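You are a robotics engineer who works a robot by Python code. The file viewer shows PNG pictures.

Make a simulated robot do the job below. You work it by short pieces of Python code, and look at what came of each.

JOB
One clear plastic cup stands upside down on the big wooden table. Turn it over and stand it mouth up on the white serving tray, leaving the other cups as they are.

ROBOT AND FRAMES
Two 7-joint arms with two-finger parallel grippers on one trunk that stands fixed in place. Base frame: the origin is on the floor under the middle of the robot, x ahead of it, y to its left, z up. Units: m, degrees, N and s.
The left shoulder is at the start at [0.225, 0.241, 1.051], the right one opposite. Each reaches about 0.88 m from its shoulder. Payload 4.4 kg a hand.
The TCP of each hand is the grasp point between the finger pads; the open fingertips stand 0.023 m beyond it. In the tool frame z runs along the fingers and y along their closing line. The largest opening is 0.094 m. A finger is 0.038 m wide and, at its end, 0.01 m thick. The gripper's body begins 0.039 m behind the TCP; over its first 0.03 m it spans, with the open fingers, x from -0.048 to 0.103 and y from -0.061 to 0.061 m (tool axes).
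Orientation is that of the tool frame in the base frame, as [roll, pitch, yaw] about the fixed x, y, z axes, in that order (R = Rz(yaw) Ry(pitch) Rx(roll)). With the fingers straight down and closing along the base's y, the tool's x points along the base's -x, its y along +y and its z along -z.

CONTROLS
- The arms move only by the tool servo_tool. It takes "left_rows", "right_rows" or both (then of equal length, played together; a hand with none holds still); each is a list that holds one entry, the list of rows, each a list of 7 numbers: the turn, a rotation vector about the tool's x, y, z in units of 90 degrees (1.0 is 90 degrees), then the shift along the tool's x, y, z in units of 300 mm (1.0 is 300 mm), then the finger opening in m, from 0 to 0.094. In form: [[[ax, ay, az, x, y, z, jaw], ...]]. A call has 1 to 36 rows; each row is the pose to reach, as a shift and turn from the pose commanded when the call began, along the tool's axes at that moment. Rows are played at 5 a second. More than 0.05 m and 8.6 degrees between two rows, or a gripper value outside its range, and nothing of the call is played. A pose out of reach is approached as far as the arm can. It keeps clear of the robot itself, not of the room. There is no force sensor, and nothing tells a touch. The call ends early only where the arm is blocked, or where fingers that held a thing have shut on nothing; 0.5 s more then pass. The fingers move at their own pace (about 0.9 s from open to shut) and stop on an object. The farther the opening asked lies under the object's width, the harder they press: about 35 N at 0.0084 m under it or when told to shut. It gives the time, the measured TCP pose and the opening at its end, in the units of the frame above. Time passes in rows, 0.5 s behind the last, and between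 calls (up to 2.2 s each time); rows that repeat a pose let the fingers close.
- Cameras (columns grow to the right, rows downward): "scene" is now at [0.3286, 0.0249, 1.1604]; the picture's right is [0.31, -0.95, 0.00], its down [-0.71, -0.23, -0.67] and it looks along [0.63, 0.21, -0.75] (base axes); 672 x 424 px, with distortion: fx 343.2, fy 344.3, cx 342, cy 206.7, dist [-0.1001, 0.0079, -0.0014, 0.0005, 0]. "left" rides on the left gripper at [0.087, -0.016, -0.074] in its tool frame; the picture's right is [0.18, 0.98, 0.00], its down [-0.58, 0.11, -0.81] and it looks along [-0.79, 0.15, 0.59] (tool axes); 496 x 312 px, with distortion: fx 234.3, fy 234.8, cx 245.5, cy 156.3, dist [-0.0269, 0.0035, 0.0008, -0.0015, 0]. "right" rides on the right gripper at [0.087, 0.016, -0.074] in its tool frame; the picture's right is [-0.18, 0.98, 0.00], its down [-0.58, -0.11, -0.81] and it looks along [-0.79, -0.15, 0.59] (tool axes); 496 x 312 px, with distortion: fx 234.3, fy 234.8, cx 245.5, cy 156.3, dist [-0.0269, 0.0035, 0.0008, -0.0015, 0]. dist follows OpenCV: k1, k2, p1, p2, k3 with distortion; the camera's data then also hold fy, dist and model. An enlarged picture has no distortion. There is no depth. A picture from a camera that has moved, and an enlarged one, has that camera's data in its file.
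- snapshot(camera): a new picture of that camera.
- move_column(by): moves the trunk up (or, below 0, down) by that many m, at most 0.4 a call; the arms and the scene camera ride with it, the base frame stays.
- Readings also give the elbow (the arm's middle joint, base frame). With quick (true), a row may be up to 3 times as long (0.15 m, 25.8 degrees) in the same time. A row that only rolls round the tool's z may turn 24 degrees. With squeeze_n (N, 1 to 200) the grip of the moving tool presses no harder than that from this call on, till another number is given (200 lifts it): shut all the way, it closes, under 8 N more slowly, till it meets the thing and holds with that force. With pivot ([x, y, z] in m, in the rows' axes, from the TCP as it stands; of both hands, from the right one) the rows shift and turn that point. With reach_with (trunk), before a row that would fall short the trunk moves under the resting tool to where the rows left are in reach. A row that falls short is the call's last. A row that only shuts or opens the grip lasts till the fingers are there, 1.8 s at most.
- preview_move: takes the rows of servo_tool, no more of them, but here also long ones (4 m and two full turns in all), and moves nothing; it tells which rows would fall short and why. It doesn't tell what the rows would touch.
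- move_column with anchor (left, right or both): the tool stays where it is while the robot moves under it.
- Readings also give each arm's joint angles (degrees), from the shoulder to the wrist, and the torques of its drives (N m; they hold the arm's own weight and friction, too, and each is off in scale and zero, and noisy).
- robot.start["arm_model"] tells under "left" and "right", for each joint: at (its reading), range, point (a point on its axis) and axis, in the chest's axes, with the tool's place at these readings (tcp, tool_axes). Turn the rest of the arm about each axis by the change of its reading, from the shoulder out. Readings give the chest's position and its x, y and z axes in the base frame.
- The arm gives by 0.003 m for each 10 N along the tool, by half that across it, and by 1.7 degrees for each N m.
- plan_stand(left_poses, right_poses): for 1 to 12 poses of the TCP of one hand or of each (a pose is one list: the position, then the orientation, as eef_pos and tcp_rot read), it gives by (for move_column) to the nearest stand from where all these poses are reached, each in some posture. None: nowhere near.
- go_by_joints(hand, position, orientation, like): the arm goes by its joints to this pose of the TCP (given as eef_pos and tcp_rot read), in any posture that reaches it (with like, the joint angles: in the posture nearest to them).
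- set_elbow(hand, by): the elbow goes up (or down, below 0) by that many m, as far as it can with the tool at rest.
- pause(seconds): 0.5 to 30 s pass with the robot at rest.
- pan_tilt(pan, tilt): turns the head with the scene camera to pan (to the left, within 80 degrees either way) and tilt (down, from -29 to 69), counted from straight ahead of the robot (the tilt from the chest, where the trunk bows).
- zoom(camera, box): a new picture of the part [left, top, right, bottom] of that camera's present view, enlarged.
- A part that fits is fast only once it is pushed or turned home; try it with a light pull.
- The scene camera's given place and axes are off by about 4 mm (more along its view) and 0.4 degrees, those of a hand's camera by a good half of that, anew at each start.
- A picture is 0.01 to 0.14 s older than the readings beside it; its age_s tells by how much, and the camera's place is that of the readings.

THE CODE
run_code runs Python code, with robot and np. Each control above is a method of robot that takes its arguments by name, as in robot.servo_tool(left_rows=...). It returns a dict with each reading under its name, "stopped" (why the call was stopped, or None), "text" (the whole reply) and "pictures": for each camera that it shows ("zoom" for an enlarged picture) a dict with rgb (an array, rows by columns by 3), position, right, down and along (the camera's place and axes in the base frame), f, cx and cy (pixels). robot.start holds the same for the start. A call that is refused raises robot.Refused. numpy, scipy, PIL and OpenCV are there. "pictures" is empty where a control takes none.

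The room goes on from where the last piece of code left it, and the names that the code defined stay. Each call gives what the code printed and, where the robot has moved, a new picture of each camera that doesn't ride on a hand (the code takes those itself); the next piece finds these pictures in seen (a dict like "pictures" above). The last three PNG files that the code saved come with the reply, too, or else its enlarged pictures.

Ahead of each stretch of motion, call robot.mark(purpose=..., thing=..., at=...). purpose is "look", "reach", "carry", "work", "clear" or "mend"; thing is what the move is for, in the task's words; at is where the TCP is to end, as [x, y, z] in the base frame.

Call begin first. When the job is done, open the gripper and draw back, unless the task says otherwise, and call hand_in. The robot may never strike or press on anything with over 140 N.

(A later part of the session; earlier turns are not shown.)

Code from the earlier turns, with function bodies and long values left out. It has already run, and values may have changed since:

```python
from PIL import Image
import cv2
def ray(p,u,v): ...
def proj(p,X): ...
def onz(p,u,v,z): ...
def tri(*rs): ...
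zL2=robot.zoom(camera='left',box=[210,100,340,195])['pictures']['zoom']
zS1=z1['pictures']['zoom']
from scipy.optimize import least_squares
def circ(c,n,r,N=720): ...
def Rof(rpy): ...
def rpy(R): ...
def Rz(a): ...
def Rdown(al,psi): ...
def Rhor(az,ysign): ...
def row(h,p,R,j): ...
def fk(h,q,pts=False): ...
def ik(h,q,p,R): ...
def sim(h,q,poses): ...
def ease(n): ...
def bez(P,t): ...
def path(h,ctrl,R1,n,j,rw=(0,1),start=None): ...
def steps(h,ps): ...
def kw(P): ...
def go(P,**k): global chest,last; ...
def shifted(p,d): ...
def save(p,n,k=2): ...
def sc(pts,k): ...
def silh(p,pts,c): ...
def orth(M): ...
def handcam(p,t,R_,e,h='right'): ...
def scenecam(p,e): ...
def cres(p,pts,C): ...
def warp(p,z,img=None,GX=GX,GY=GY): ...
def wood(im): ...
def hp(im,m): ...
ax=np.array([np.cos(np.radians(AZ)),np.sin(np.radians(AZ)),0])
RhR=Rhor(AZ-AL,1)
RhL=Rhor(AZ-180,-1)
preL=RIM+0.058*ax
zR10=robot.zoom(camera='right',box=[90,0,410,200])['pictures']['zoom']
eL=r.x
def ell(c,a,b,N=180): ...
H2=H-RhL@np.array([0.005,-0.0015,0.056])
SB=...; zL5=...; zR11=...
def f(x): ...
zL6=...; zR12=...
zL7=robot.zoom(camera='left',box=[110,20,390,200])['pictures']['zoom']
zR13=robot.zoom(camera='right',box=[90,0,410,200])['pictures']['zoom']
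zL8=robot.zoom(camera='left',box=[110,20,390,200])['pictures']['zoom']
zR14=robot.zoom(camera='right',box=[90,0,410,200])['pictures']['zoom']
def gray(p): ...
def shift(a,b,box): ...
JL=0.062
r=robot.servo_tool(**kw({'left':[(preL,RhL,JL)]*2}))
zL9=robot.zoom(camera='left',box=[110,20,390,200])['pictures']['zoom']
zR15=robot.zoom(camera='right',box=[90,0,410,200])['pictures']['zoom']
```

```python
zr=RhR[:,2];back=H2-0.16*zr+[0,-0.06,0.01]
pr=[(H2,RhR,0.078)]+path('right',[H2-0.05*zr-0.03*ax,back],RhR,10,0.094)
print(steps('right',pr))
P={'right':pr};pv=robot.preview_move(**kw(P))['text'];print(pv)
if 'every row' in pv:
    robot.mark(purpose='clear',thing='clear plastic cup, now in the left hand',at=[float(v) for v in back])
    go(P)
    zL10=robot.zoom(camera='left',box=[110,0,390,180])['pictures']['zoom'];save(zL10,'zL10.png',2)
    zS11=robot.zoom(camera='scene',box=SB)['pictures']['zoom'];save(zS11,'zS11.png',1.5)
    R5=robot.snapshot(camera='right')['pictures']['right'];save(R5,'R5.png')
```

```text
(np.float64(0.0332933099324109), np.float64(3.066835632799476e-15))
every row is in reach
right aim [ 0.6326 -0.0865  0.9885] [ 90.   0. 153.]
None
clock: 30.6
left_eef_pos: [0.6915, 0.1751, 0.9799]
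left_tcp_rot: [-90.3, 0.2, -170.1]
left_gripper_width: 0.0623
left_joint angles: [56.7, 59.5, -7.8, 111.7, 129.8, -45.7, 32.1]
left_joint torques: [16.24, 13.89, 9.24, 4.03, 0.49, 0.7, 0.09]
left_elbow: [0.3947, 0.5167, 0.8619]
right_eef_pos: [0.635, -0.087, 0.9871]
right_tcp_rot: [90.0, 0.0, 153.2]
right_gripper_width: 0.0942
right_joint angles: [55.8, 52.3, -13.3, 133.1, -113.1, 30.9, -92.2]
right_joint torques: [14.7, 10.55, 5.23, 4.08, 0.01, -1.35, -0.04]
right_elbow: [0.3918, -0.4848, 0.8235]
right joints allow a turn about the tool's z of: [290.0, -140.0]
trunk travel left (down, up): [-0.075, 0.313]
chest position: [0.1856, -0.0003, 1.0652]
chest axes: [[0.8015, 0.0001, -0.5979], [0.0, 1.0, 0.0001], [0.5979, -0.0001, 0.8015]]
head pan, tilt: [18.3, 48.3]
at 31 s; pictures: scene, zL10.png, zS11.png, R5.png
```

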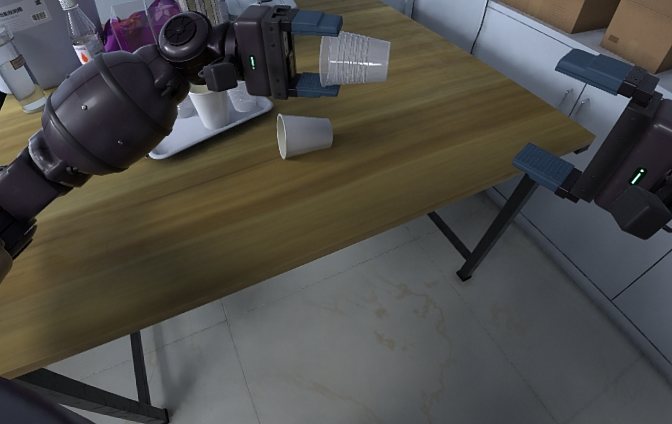

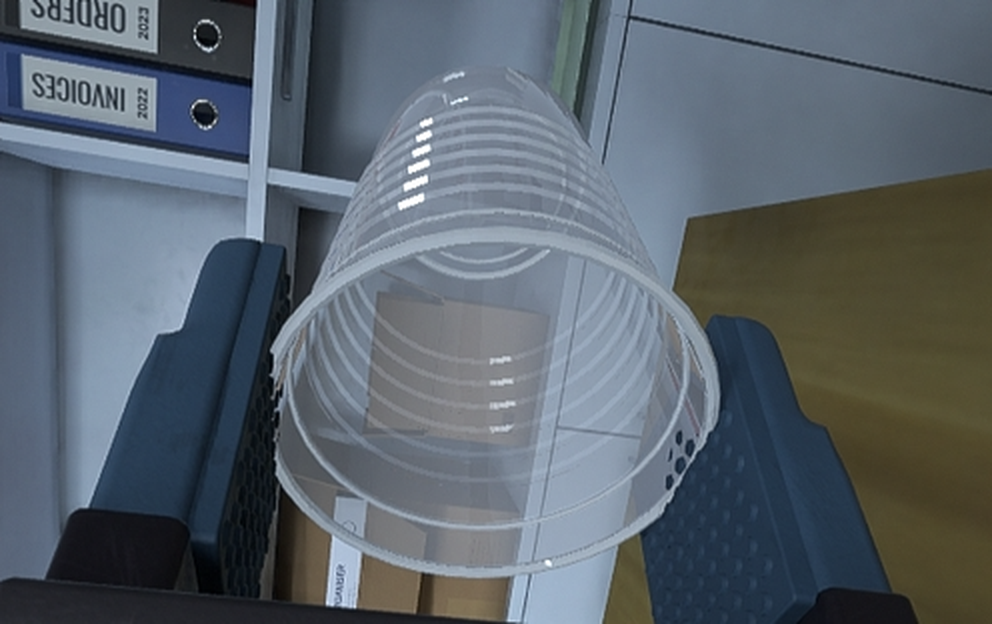

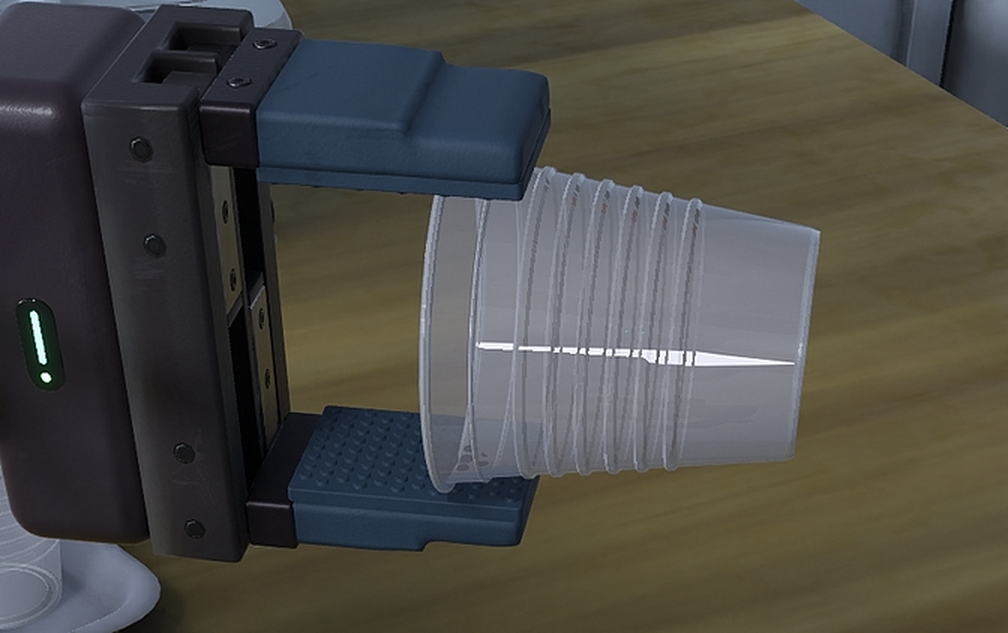

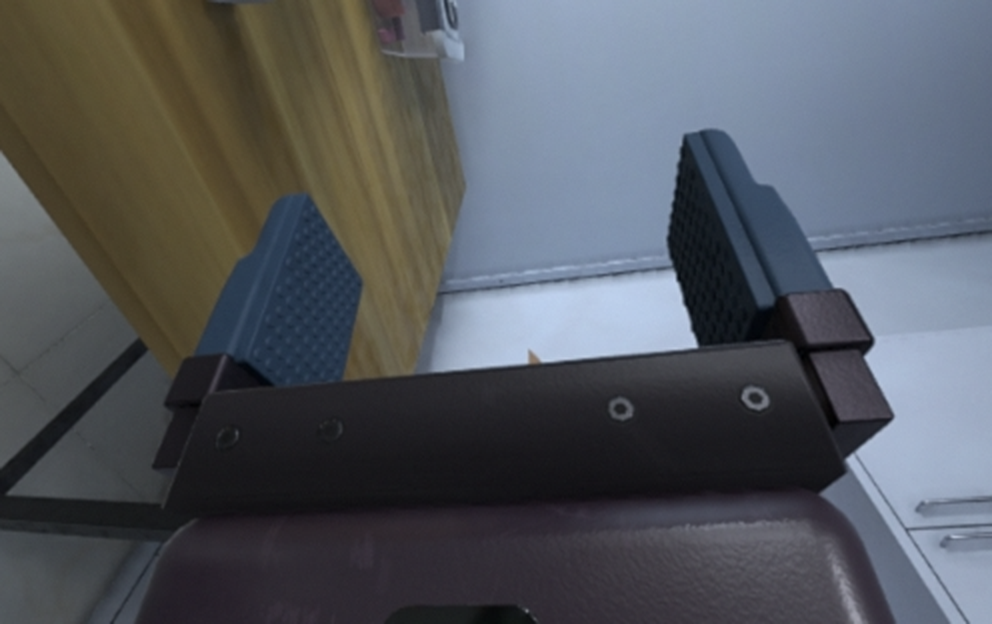

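```python
RR=0.0357;ZF=0.753
xs2=np.arange(0.62,1.02,0.0005);ys2=np.arange(0.33,0.72,0.0005);GX2,GY2=np.meshgrid(xs2,ys2,indexing='ij')
TG=np.array([0.744,0.535])
def topview(p,z,circs):
    w=np.ascontiguousarray(warp(p,z,GX=GX2,GY=GY2)[::-1,::-1])
    for c,rr in circs: cv2.circle(w,(int((ys2[-1]-c[1])/.0005),int((xs2[-1]-c[0])/.0005)),int(rr/.0005),(255,0,0),1)
    return w
Image.fromarray(np.hstack([topview(p,ZF,[(TG,.0228),(TG,RR)]) for p in (zS1,zL2)])).save('T.png')
print([onz(zS1,u,v,ZF+.003).round(3) for u,v in [(307,254),(401,283),(483,243)]],onz(zS1,272,166,ZF+.074),onz(zL2,321,198,ZF+.003))
for h in (.085,.09,.095,.1): print(onz(zS1,366,177,ZF+h).round(3))
```

```text
[array([0.826, 0.552, 0.756]), array([0.815, 0.462, 0.756]), array([0.883, 0.431, 0.756])] [0.82740719 0.55294946 0.827     ] [0.80303405 0.53976641 0.756     ]
[0.818 0.465 0.838]
[0.811 0.458 0.843]
[0.803 0.451 0.848]
[0.796 0.445 0.853]
at 31 s; pictures: T.png
```

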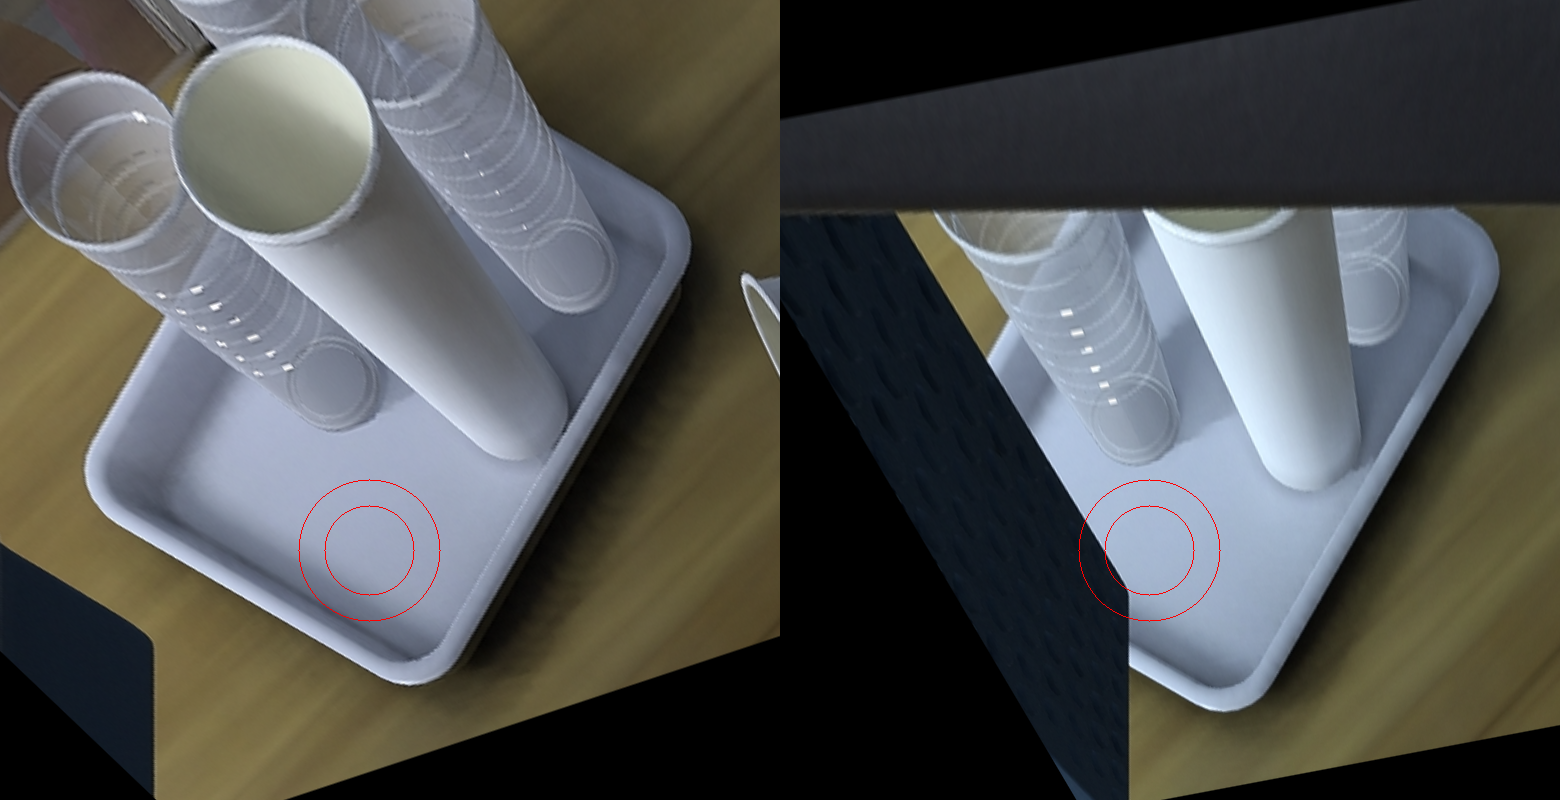

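```python
Rp=Rdown(0,-10);hov=np.array([0.733,0.533,0.918])
pl=path('left',[preL+[0,0.12,0.02],hov+[-0.01,-0.02,0.075],hov],Rp,20,JL,rw=(0,0.9))
print(steps('left',pl));print(np.array([p+R@[0,0,.082] for p,R,_ in pl])[8:].round(3))
P={'left':pl};pv=robot.preview_move(**kw(P))['text'];print(pv)
if 'every row' in pv and steps('left',pl)[1]<8.5:
    robot.mark(purpose='carry',thing='clear plastic cup, to the white serving tray',at=[0.735,0.533,0.835])
    go(P)
    L3=robot.snapshot(camera='left')['pictures']['left'];save(L3,'L3.png')
    zL11=robot.zoom(camera='left',box=[110,0,390,180])['pictures']['zoom'];save(zL11,'zL11.png',2)
    SB2=[80,35,290,167]
    zS12=robot.zoom(camera='scene',box=SB2)['pictures']['zoom'];save(zS12,'zS12.png',1.5)
```

```text
(np.float64(0.03362822009501884), np.float64(7.612538319447474))
[[0.709 0.3   0.93 ]
 [0.712 0.341 0.92 ]
 [0.715 0.381 0.909]
 [0.718 0.418 0.898]
 [0.721 0.451 0.888]
 [0.724 0.479 0.877]
 [0.727 0.501 0.867]
 [0.729 0.516 0.857]
 [0.731 0.526 0.849]
 [0.732 0.531 0.842]
 [0.733 0.533 0.838]
 [0.733 0.533 0.836]]
every row is in reach
left aim [0.733 0.533 0.918] [180.   0. 170.]
None
clock: 34.9
left_eef_pos: [0.7339, 0.534, 0.9194]
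left_tcp_rot: [-179.9, 0.2, 170.2]
left_gripper_width: 0.0623
left_joint angles: [72.3, 87.9, -26.2, 81.7, 86.7, -96.6, 2.7]
left_joint torques: [16.21, 19.96, 10.41, 0.33, -0.14, -0.05, 0.06]
left_elbow: [0.3911, 0.5783, 1.0431]
right_eef_pos: [0.6334, -0.0877, 0.9888]
right_tcp_rot: [90.0, 0.0, 153.2]
right_gripper_width: 0.0942
right_joint angles: [55.6, 52.3, -13.3, 133.1, -113.2, 30.9, -92.2]
right_joint torques: [14.47, 11.41, 5.8, 4.22, 0.0, -1.27, -0.07]
right_elbow: [0.3897, -0.4852, 0.8198]
left joints allow a turn about the tool's z of: [170.0, -170.0]
trunk travel left (down, up): [-0.075, 0.313]
chest position: [0.1854, -0.0002, 1.0657]
chest axes: [[0.8025, 0.0, -0.5966], [0.0, 1.0, 0.0], [0.5966, 0.0, 0.8025]]
head pan, tilt: [18.3, 48.3]
at 35 s; pictures: scene, L3.png, zL11.png, zS12.png
```

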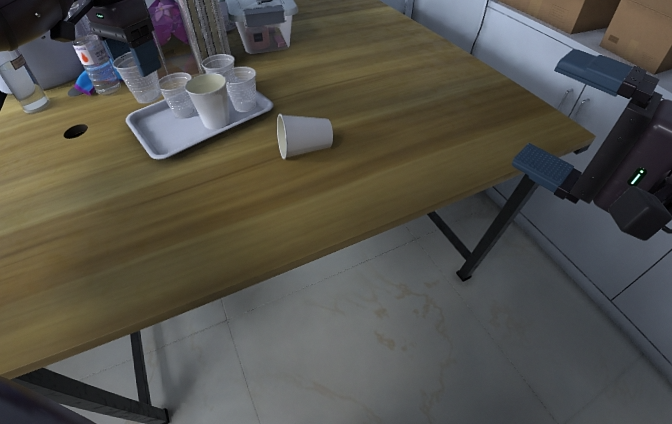

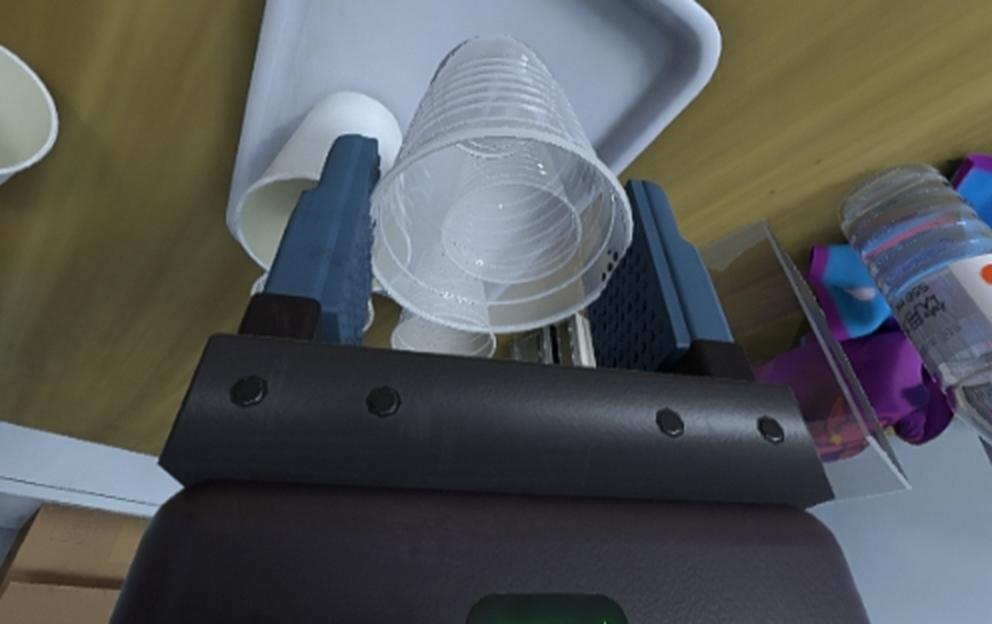

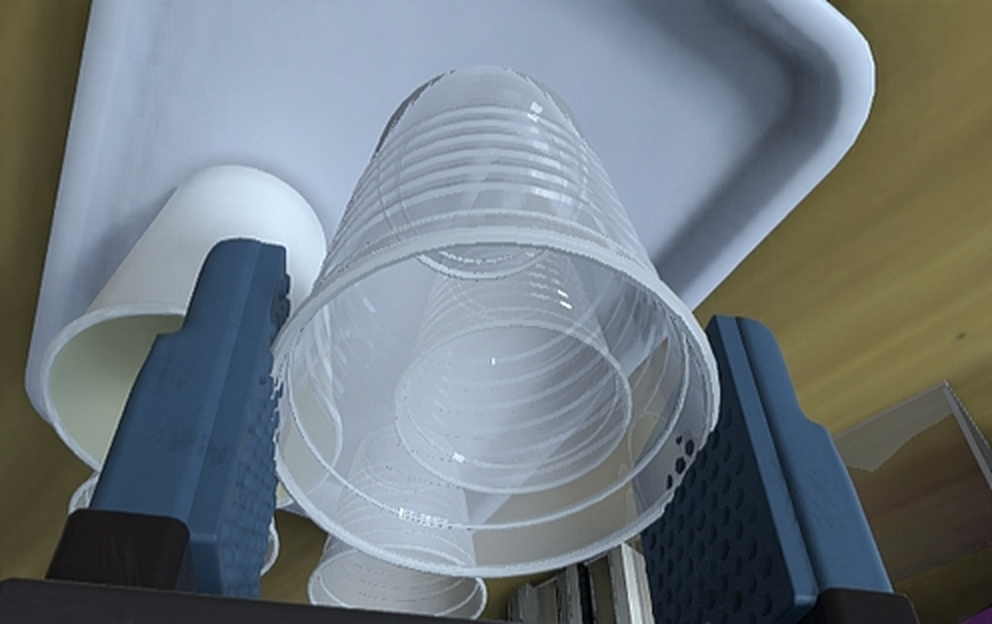

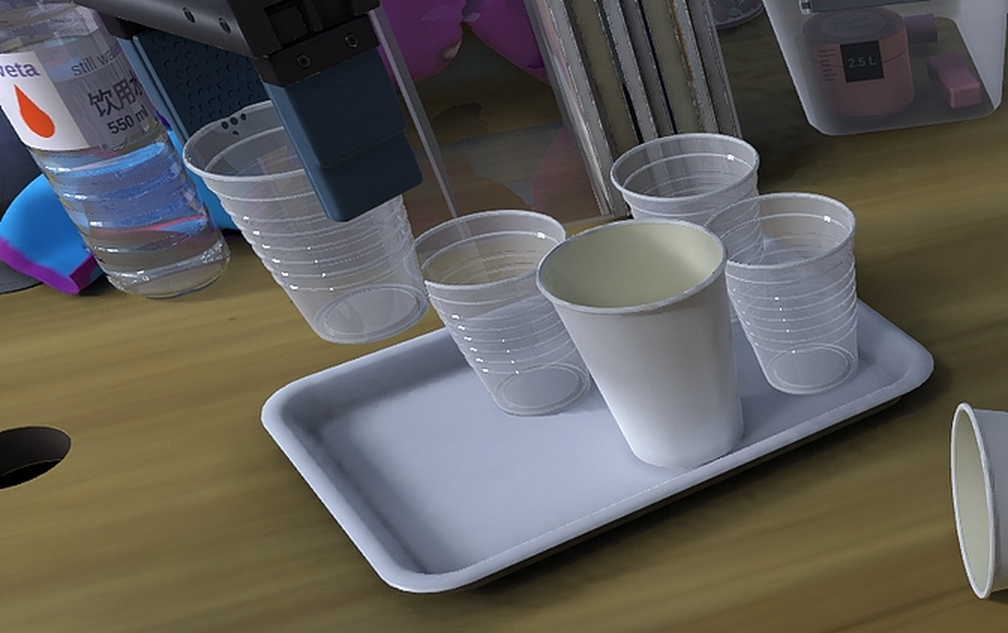

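```python
tL=hov+np.array([0.0005,0.0008,0.0007])
print(Rp.T@(zL11['position']-tL))
c1L=sc([(395,395),(410,360),(450,334),(510,323),(570,334),(615,365),(634,410),(620,450),(580,481),(520,494),(460,483),(412,444)],2)
c1S=sc([(413,250),(435,226),(470,213),(510,209),(545,214),(566,232),(425,280),(460,289),(510,282)],1.5)
c1bS=sc([(500,407),(530,416),(565,408),(585,392)],1.5)
ppL=sc([(42,380),(52,342),(90,313),(140,303),(185,307),(50,425),(72,453),(97,473)],2)
ppS=sc([(536,278),(555,246),(600,225),(655,217),(705,228),(727,258),(710,286),(665,307),(605,315),(557,304)],1.5)
ppbL=sc([(195,176),(235,165),(280,178),(312,208),(326,245)],2)
ppbS=sc([(632,452),(660,465),(690,466),(725,453),(743,428)],1.5)
hL=sc([(290,320),(340,268),(410,236),(490,226),(580,240),(660,280),(708,340),(720,400),(640,537),(570,568),(490,578),(400,565),(320,524),(283,478)],2)
hS=sc([(183,155),(192,134),(225,115),(265,101),(195,173),(240,181),(295,176)],1.5)
hbS=sc([(322,337),(350,344),(390,338),(418,322),(428,305)],1.5)
def f(x):
    eS_=x[0:6];VS=scenecam(zS12,eS_);VL=handcam(zL11,tL,Rp,eL,'left')
    c1=x[6:9];pp=x[9:12];hc=x[14:17];hh=x[18];rb=x[19]
    zf=c1[2]-hh
    A=circ(c1,[0,0,1],RR,180);B=circ(pp,[0,0,1],x[12],180);Bb=circ([pp[0],pp[1],zf],[0,0,1],x[13],180);Ab=circ([c1[0],c1[1],zf],[0,0,1],rb,180)
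    Hh=tL+ell(hc,RR,x[17])@Rp.T;Hb=tL+ell(hc+[0,0,hh],rb,rb*x[17]/RR)@Rp.T
    return np.r_[cres(VL,c1L,A),cres(VS,c1S,A),cres(VS,c1bS,Ab),cres(VL,ppL,B),cres(VS,ppS,B),cres(VL,ppbL,Bb),cres(VS,ppbS,Bb),cres(VL,hL,Hh),cres(VS,hS,Hh),cres(VS,hbS,Hb),eS_[:3]/.004,eS_[3:]/.007]
r=least_squares(f,[0]*6+[.82,.55,.826,.81,.46,.84,.041,.028,0,0,.008,.0335,.073,.0225],x_scale=.01)
x=r.x;print('eS',x[:6].round(4),'\ncup1',x[6:9].round(4),'\npaper',x[9:14].round(4),'\nheld',x[14:].round(4),'rms',np.sqrt(np.mean(r.fun**2)))
eS2=x[:6];C1=x[6:9];PP=x[9:12];ZF=C1[2]-x[18];print('floor',ZF,'tcp z at contact',C1[2]+x[16])
VL=handcam(zL11,tL,Rp,eL,'left')
print('hand only',least_squares(lambda c:cres(VL,c1L,circ(c,[0,0,1],RR,180)),C1,x_scale=.01).x)
TG=np.array([0.733,0.533]);cs=[(TG,.0228),(TG,RR),(C1,RR),(PP,x[12])]
Image.fromarray(np.hstack([topview(p,ZF,cs) for p in (scenecam(zS12,eS2),VL)])).save('T.png')
```

```text
[ 0.0880882  -0.01583695 -0.0744    ]
eS [-0.005  -0.001   0.0065 -0.0166  0.0091  0.0034] 
cup1 [0.8159 0.5441 0.8222] 
paper [0.8054 0.4556 0.8361 0.0404 0.026 ] 
held [0.0001 0.0003 0.0081 0.0337 0.0743 0.0228] rms 1.1615461786406023
floor 0.7478302247767348 tcp z at contact 0.8302594193421786
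hand only [0.81727494 0.54415555 0.82056107]
at 35 s; pictures: T.png
```

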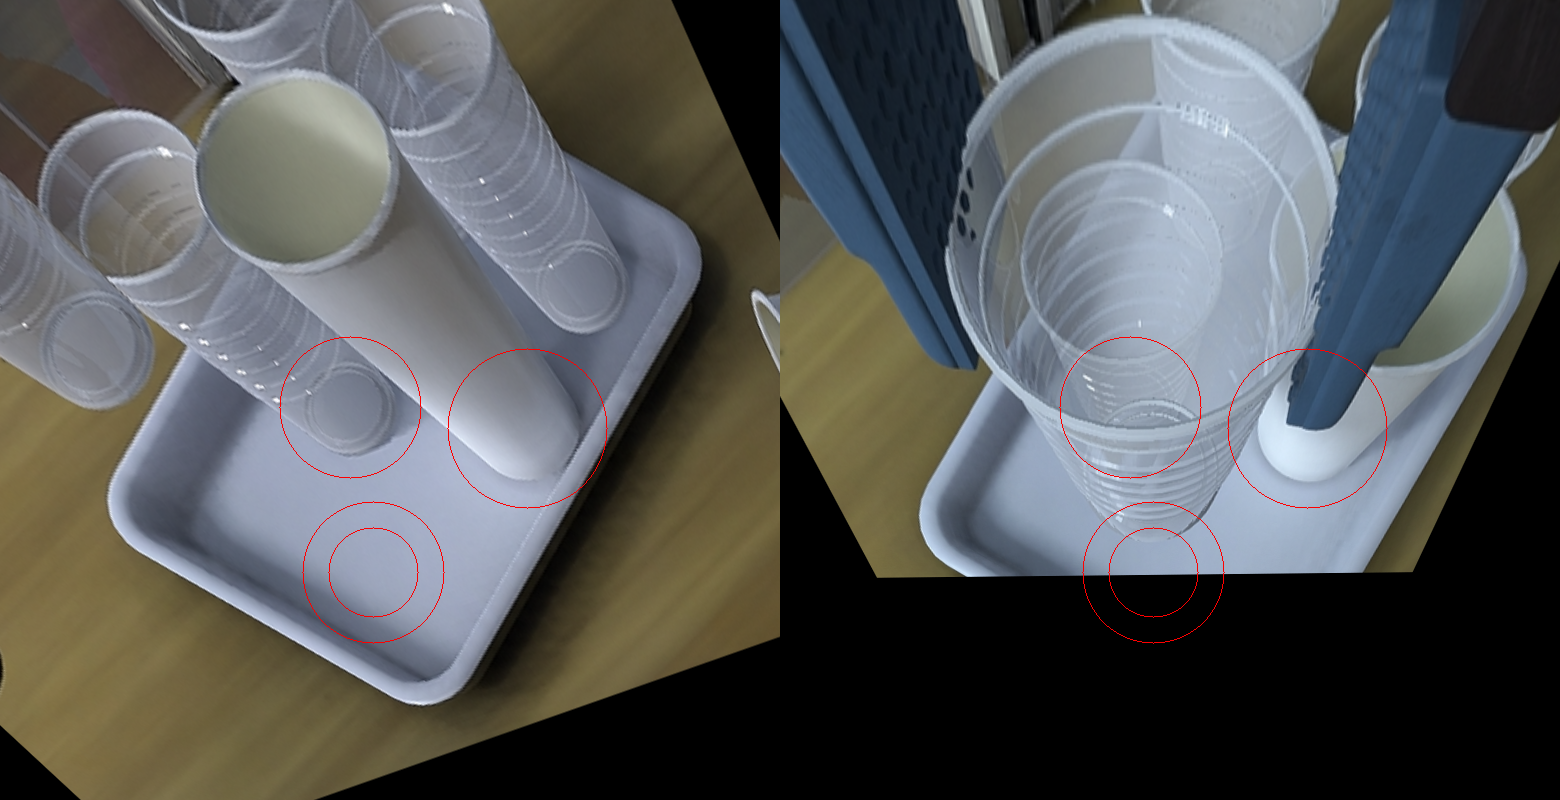

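```python
low=np.array([0.7285,0.5205,0.838])
pl=path('left',[low+[0,0,0.04],low],Rp,8,JL)
P={'left':pl};pv=robot.preview_move(**kw(P))['text'];print(pv)
if 'every row' in pv:
    robot.mark(purpose='carry',thing='clear plastic cup, to the white serving tray',at=[0.729,0.521,0.831])
    go(P)
    zL12=robot.zoom(camera='left',box=[110,0,390,180])['pictures']['zoom'];save(zL12,'zL12.png',2)
    zS13=robot.zoom(camera='scene',box=[115,65,265,160])['pictures']['zoom'];save(zS13,'zS13.png',1.5)
```

```text
every row is in reach
left aim [0.7285 0.5205 0.838 ] [180.   0. 170.]
None
clock: 37.0
left_eef_pos: [0.7297, 0.5217, 0.8366]
left_tcp_rot: [-179.9, 0.2, 170.1]
left_gripper_width: 0.0623
left_joint angles: [66.4, 85.2, -28.9, 83.6, 84.5, -88.0, 4.7]
left_joint torques: [15.59, 21.15, 11.06, 0.68, -0.02, 0.12, 0.04]
left_elbow: [0.3877, 0.5789, 1.0135]
right_eef_pos: [0.6334, -0.0877, 0.9888]
right_tcp_rot: [90.0, 0.0, 153.2]
right_gripper_width: 0.0942
right_joint angles: [55.7, 52.3, -13.3, 133.2, -113.2, 30.9, -92.1]
right_joint torques: [14.36, 11.36, 5.51, 4.2, 0.1, -1.24, -0.09]
right_elbow: [0.3915, -0.4854, 0.8233]
left joints allow a turn about the tool's z of: [170.0, -180.0]
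trunk travel left (down, up): [-0.075, 0.313]
chest position: [0.1856, -0.0002, 1.0652]
chest axes: [[0.8016, 0.0, -0.5979], [0.0, 1.0, 0.0], [0.5979, 0.0, 0.8016]]
head pan, tilt: [18.3, 48.3]
at 37 s; pictures: scene, zL12.png, zS13.png
```

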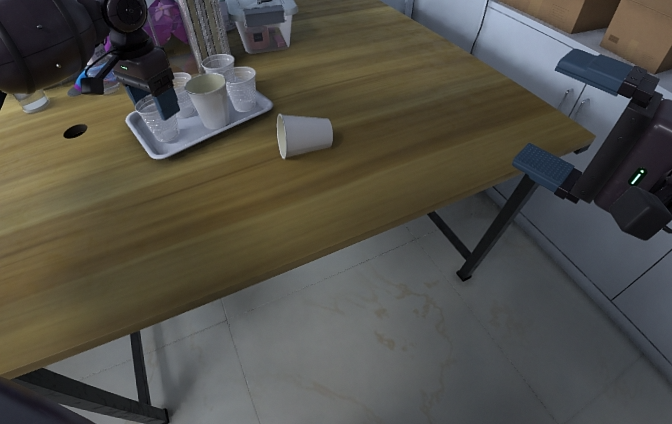

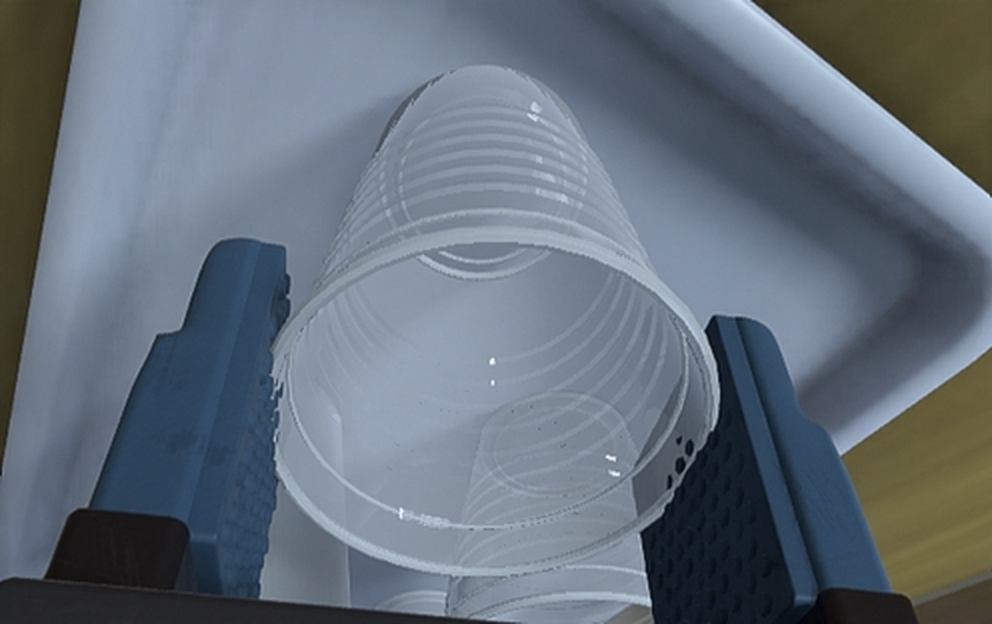

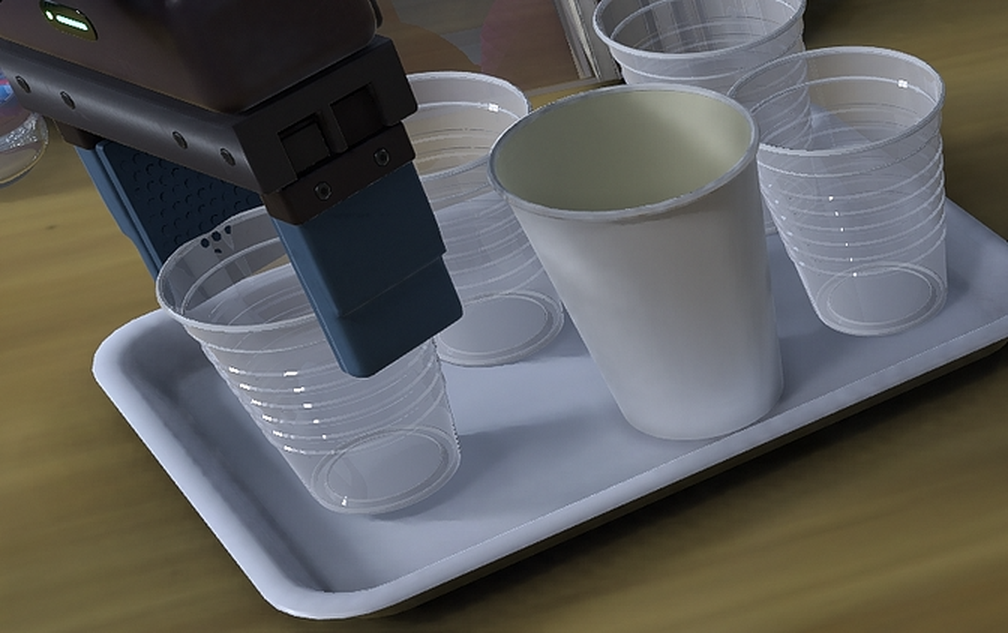

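```python
tL2=low+np.array([0.0008,0.001,-0.0003]);print(Rp.T@(zL12['position']-tL2))
VL2=handcam(zL12,tL2,Rp,eL,'left');VS2=scenecam(zS13,eS2)
a=tri(ray(VL2,*sc([(555,444)],2)[0]),ray(VS2,*sc([(488,323)],1.5)[0]));print('neighbour ring',a)
b=tri(ray(VL2,*sc([(484,186)],2)[0]),ray(VS2,*sc([(383,468)],1.5)[0]));print('held ring',b,'gap',b[0][2]-a[0][2])
im=cv2.resize(zL12['rgb'],None,fx=3,fy=3,interpolation=cv2.INTER_CUBIC)
im=np.clip((im.astype(float)-cv2.GaussianBlur(im,(0,0),12))*4+128,0,255).astype(np.uint8)
for c in (a[0],b[0]):
    for u,v in proj(VL2,circ(c,[0,0,1],0.0175,24)): cv2.circle(im,(int(u*3+1),int(v*3+1)),2,(255,0,0),-1)
for u,v in proj(VL2,circ(C1,[0,0,1],RR,60)): cv2.circle(im,(int(u*3+1),int(v*3+1)),2,(0,255,0),-1)
Image.fromarray(im[:,380:1120]).save('G.png')
```

```text
[ 0.08773495 -0.01668855 -0.073     ]
neighbour ring (array([0.81212017, 0.54368125, 0.75124298]), [np.float64(0.00012352359438937399), np.float64(0.00012352359438954345)])
held ring (array([0.73021871, 0.52184679, 0.75455844]), [np.float64(0.0009102842545496087), np.float64(0.0009102842545495666)]) gap 0.0033154566411982556
at 37 s; pictures: G.png
```

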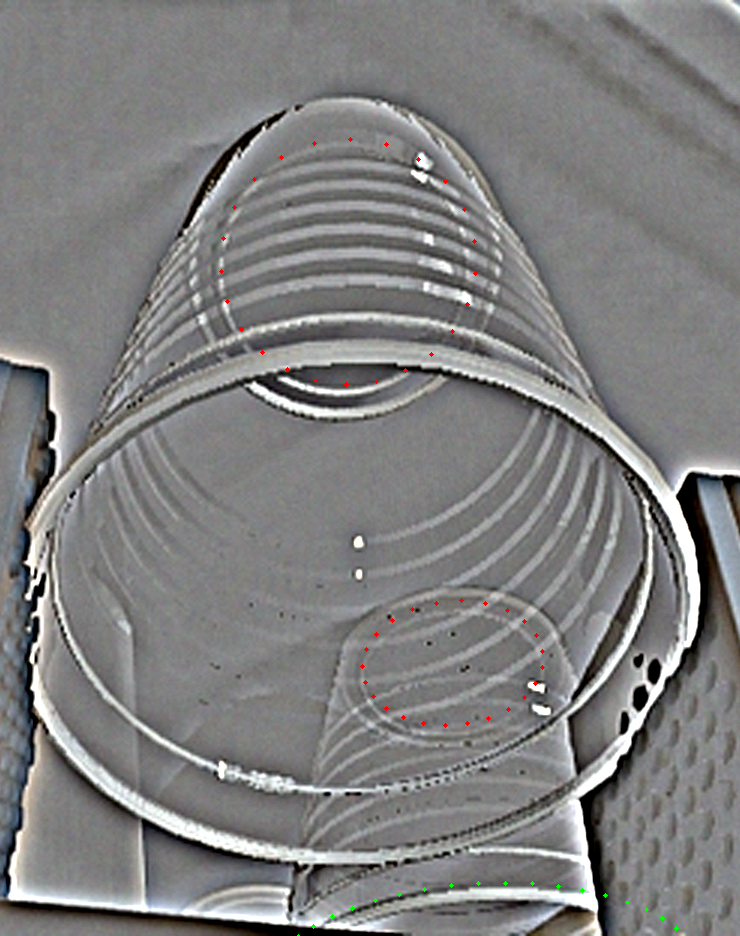

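```python
dn=low+[0,0,-0.006]
robot.mark(purpose='carry',thing='clear plastic cup, to the white serving tray',at=[float(v) for v in dn])
go({'left':path('left',[dn],Rp,3,JL)})
zL13=robot.zoom(camera='left',box=[110,0,390,180])['pictures']['zoom'];save(zL13,'zL13.png',2)
zS14=robot.zoom(camera='scene',box=[115,65,265,160])['pictures']['zoom'];save(zS14,'zS14.png',1.5)
for nm,box in dict(rimTL=(320,220,420,300),rimTR=(580,220,680,300),ribs=(420,100,520,200)).items(): print(nm,shift(zL12,zL13,box))
k=2/1.5
for nm,box in dict(cupbase=(300,420,465,520),hand=(260,90,420,220),other=(800,200,950,340)).items(): print(nm,shift(zS13,zS14,[int(v*k) for v in box]))
print('expected',proj(VS2,b[0]+[0,0,-.006])-proj(VS2,b[0]),proj(VS2,low+[0,-.05,.034])-proj(VS2,low+[0,-.05,.04]))
```

```text
left aim [0.7285 0.5205 0.832 ] [180.   0. 170.]
None
clock: 37.7
left_eef_pos: [0.7304, 0.5224, 0.8328]
left_tcp_rot: [-179.9, 0.2, 170.2]
left_gripper_width: 0.0623
left_joint angles: [66.1, 84.9, -29.0, 83.5, 84.2, -87.5, 4.6]
left_joint torques: [15.13, 19.91, 9.76, 0.03, -0.14, -0.08, -0.05]
left_elbow: [0.3857, 0.5781, 1.0137]
right_eef_pos: [0.6333, -0.0878, 0.9889]
right_tcp_rot: [90.0, 0.0, 153.2]
right_gripper_width: 0.0942
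right_joint angles: [55.7, 52.3, -13.3, 133.2, -113.2, 30.9, -92.1]
right_joint torques: [13.91, 11.0, 5.54, 4.52, 0.01, -1.3, -0.15]
right_elbow: [0.3915, -0.4854, 0.8233]
left joints allow a turn about the tool's z of: [170.0, -170.0]
trunk travel left (down, up): [-0.075, 0.313]
chest position: [0.1855, -0.0003, 1.0653]
chest axes: [[0.8017, 0.0, -0.5977], [0.0, 1.0, 0.0001], [0.5977, -0.0001, 0.8017]]
head pan, tilt: [18.3, 48.3]
rimTL (-0.0, 0.11)
rimTR (0.16, 0.23)
ribs (0.03, -0.09)
cupbase (-0.63, 0.86)
hand (4.8, 11.87)
other (0.06, 0.13)
expected [[ 4.791322   10.23360221]] [[ 5.78058453 13.92010963]]
at 38 s; pictures: scene, zL13.png, zS14.png
```

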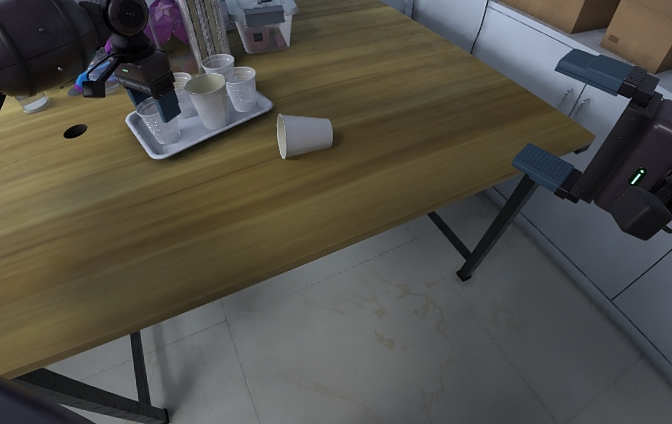

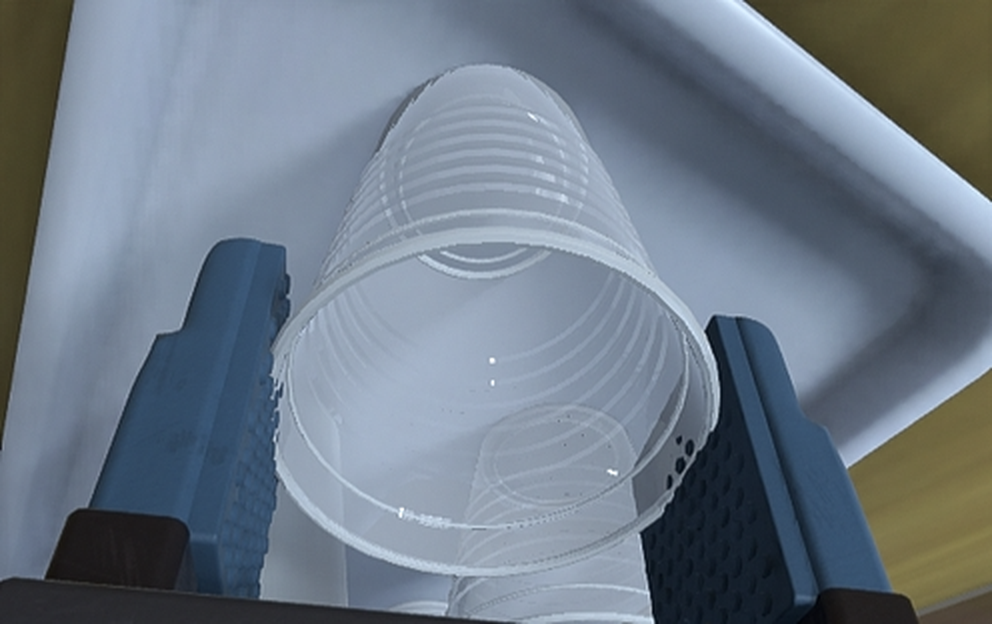

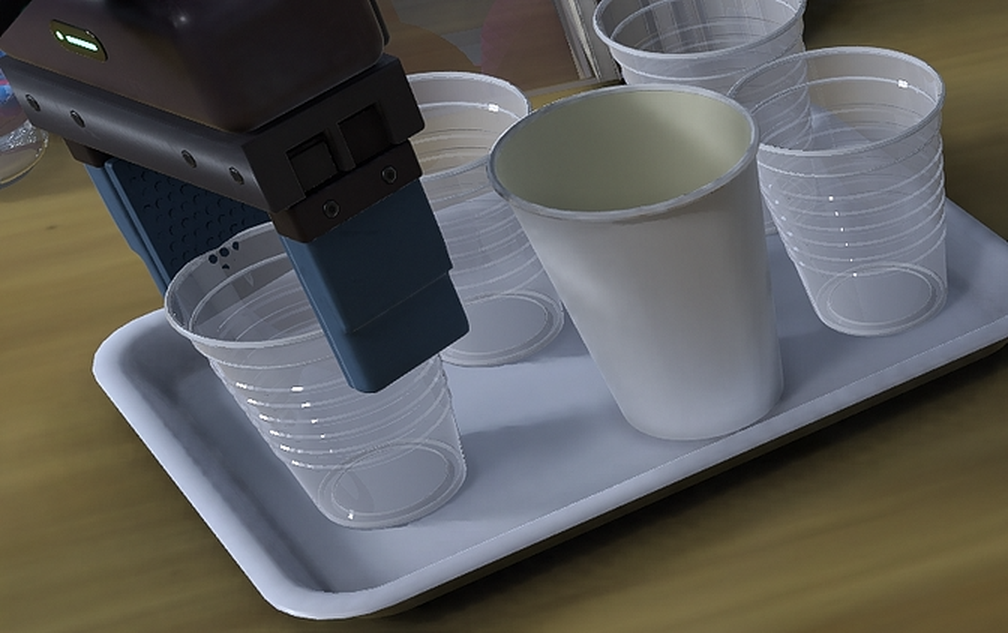

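```python
end=np.array([0.60,0.53,1.0])
pl=[(dn,Rp,0.090)]+path('left',[dn+[0,0,0.09],dn+[-0.02,0,0.15],end],Rp,12,0.090)
print(steps('left',pl))
P={'left':pl};pv=robot.preview_move(**kw(P))['text'];print(pv)
if 'every row' in pv:
    robot.mark(purpose='clear',thing='clear plastic cup on the white serving tray',at=[float(v) for v in end])
    go(P)
    zE=robot.zoom(camera='scene',box=[110,30,290,170])['pictures']['zoom'];save(zE,'zE.png',1.5)
    zE2=robot.zoom(camera='scene',box=[115,90,210,150])['pictures']['zoom'];save(zE2,'zE2.png',1.5)
    zE3=robot.zoom(camera='left',box=[150,20,350,160])['pictures']['zoom'];save(zE3,'zE3.png',2)
```

```text
(np.float64(0.025818711344788026), np.float64(1.3474361947720428e-15))
every row is in reach
left aim [0.6  0.53 1.  ] [180.   0. 170.]
None
clock: 41.5
left_eef_pos: [0.6005, 0.5299, 1.001]
left_tcp_rot: [179.7, 0.1, 170.1]
left_gripper_width: 0.0904
left_joint angles: [58.6, 127.3, -34.4, 105.3, 119.4, -73.3, 0.2]
left_joint torques: [8.74, 18.91, 9.25, -4.94, 0.03, -0.05, -0.02]
left_elbow: [0.266, 0.5602, 1.2498]
right_eef_pos: [0.6334, -0.0876, 0.9885]
right_tcp_rot: [90.0, 0.0, 153.3]
right_gripper_width: 0.0942
right_joint angles: [55.6, 52.3, -13.4, 133.1, -113.1, 30.8, -92.3]
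right_joint torques: [14.91, 11.42, 5.48, 4.36, -0.08, -1.07, -0.01]
right_elbow: [0.3937, -0.4855, 0.8247]
left joints allow a turn about the tool's z of: [170.0, -190.0]
trunk travel left (down, up): [-0.075, 0.313]
chest position: [0.1845, -0.0008, 1.067]
chest axes: [[0.8031, 0.0, -0.5958], [0.0, 1.0, 0.0], [0.5958, 0.0, 0.8031]]
head pan, tilt: [18.3, 48.3]
at 42 s; pictures: scene, zE.png, zE2.png, zE3.png
```

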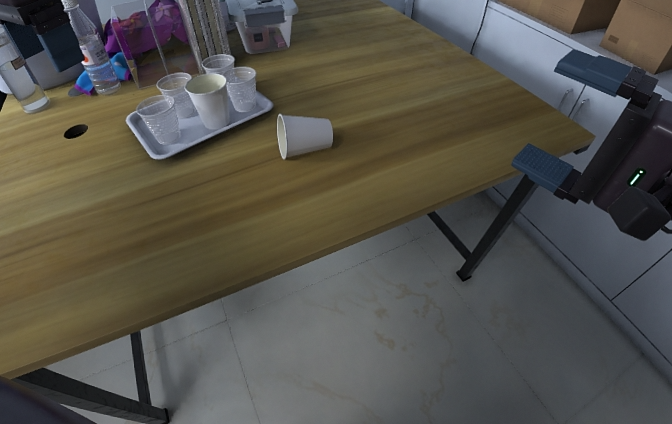

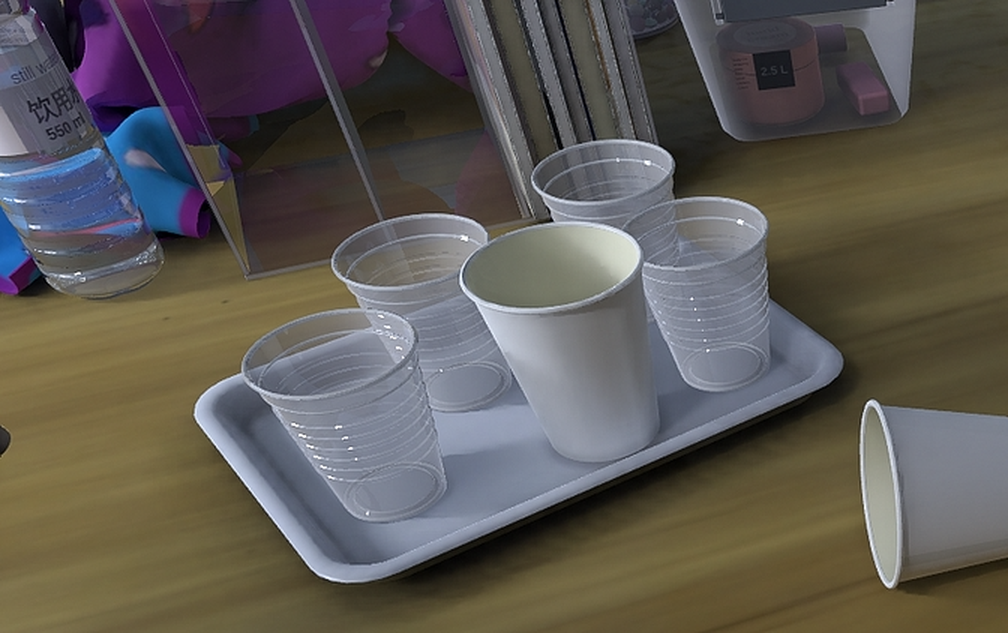

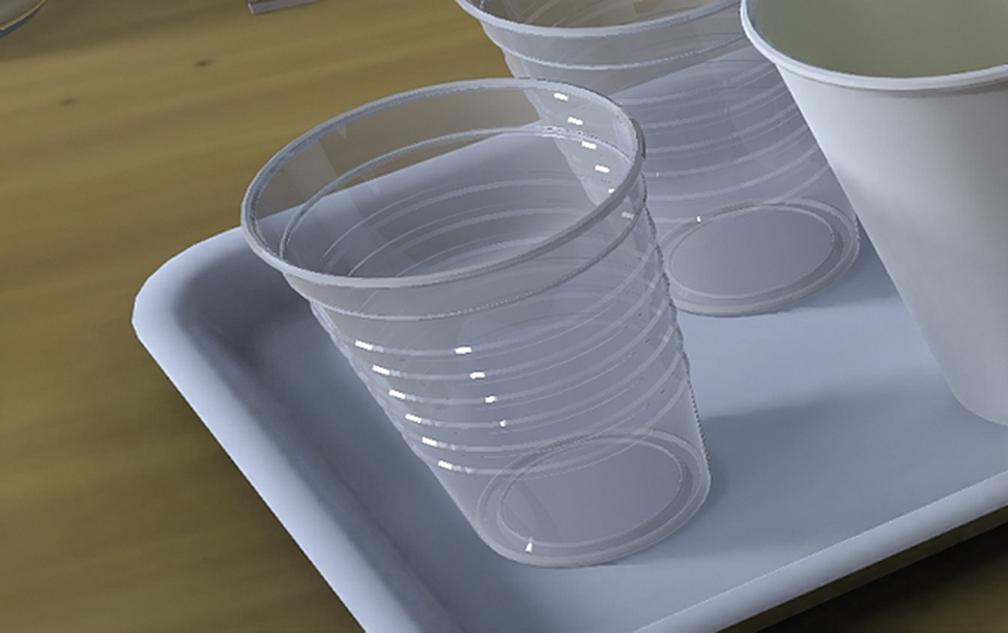

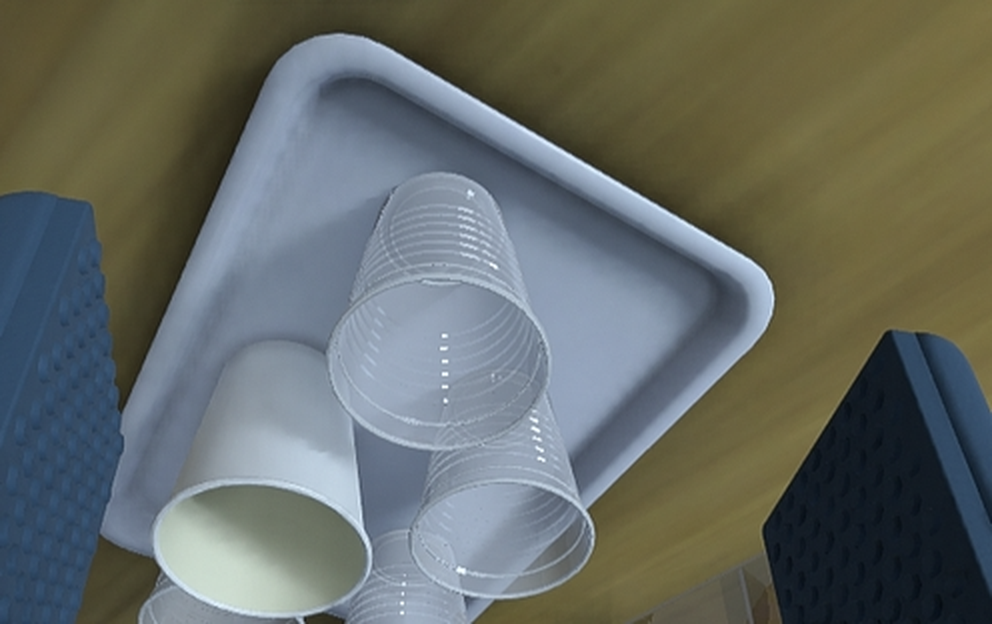

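Request:
hand_in()

```text
Handed in.
```

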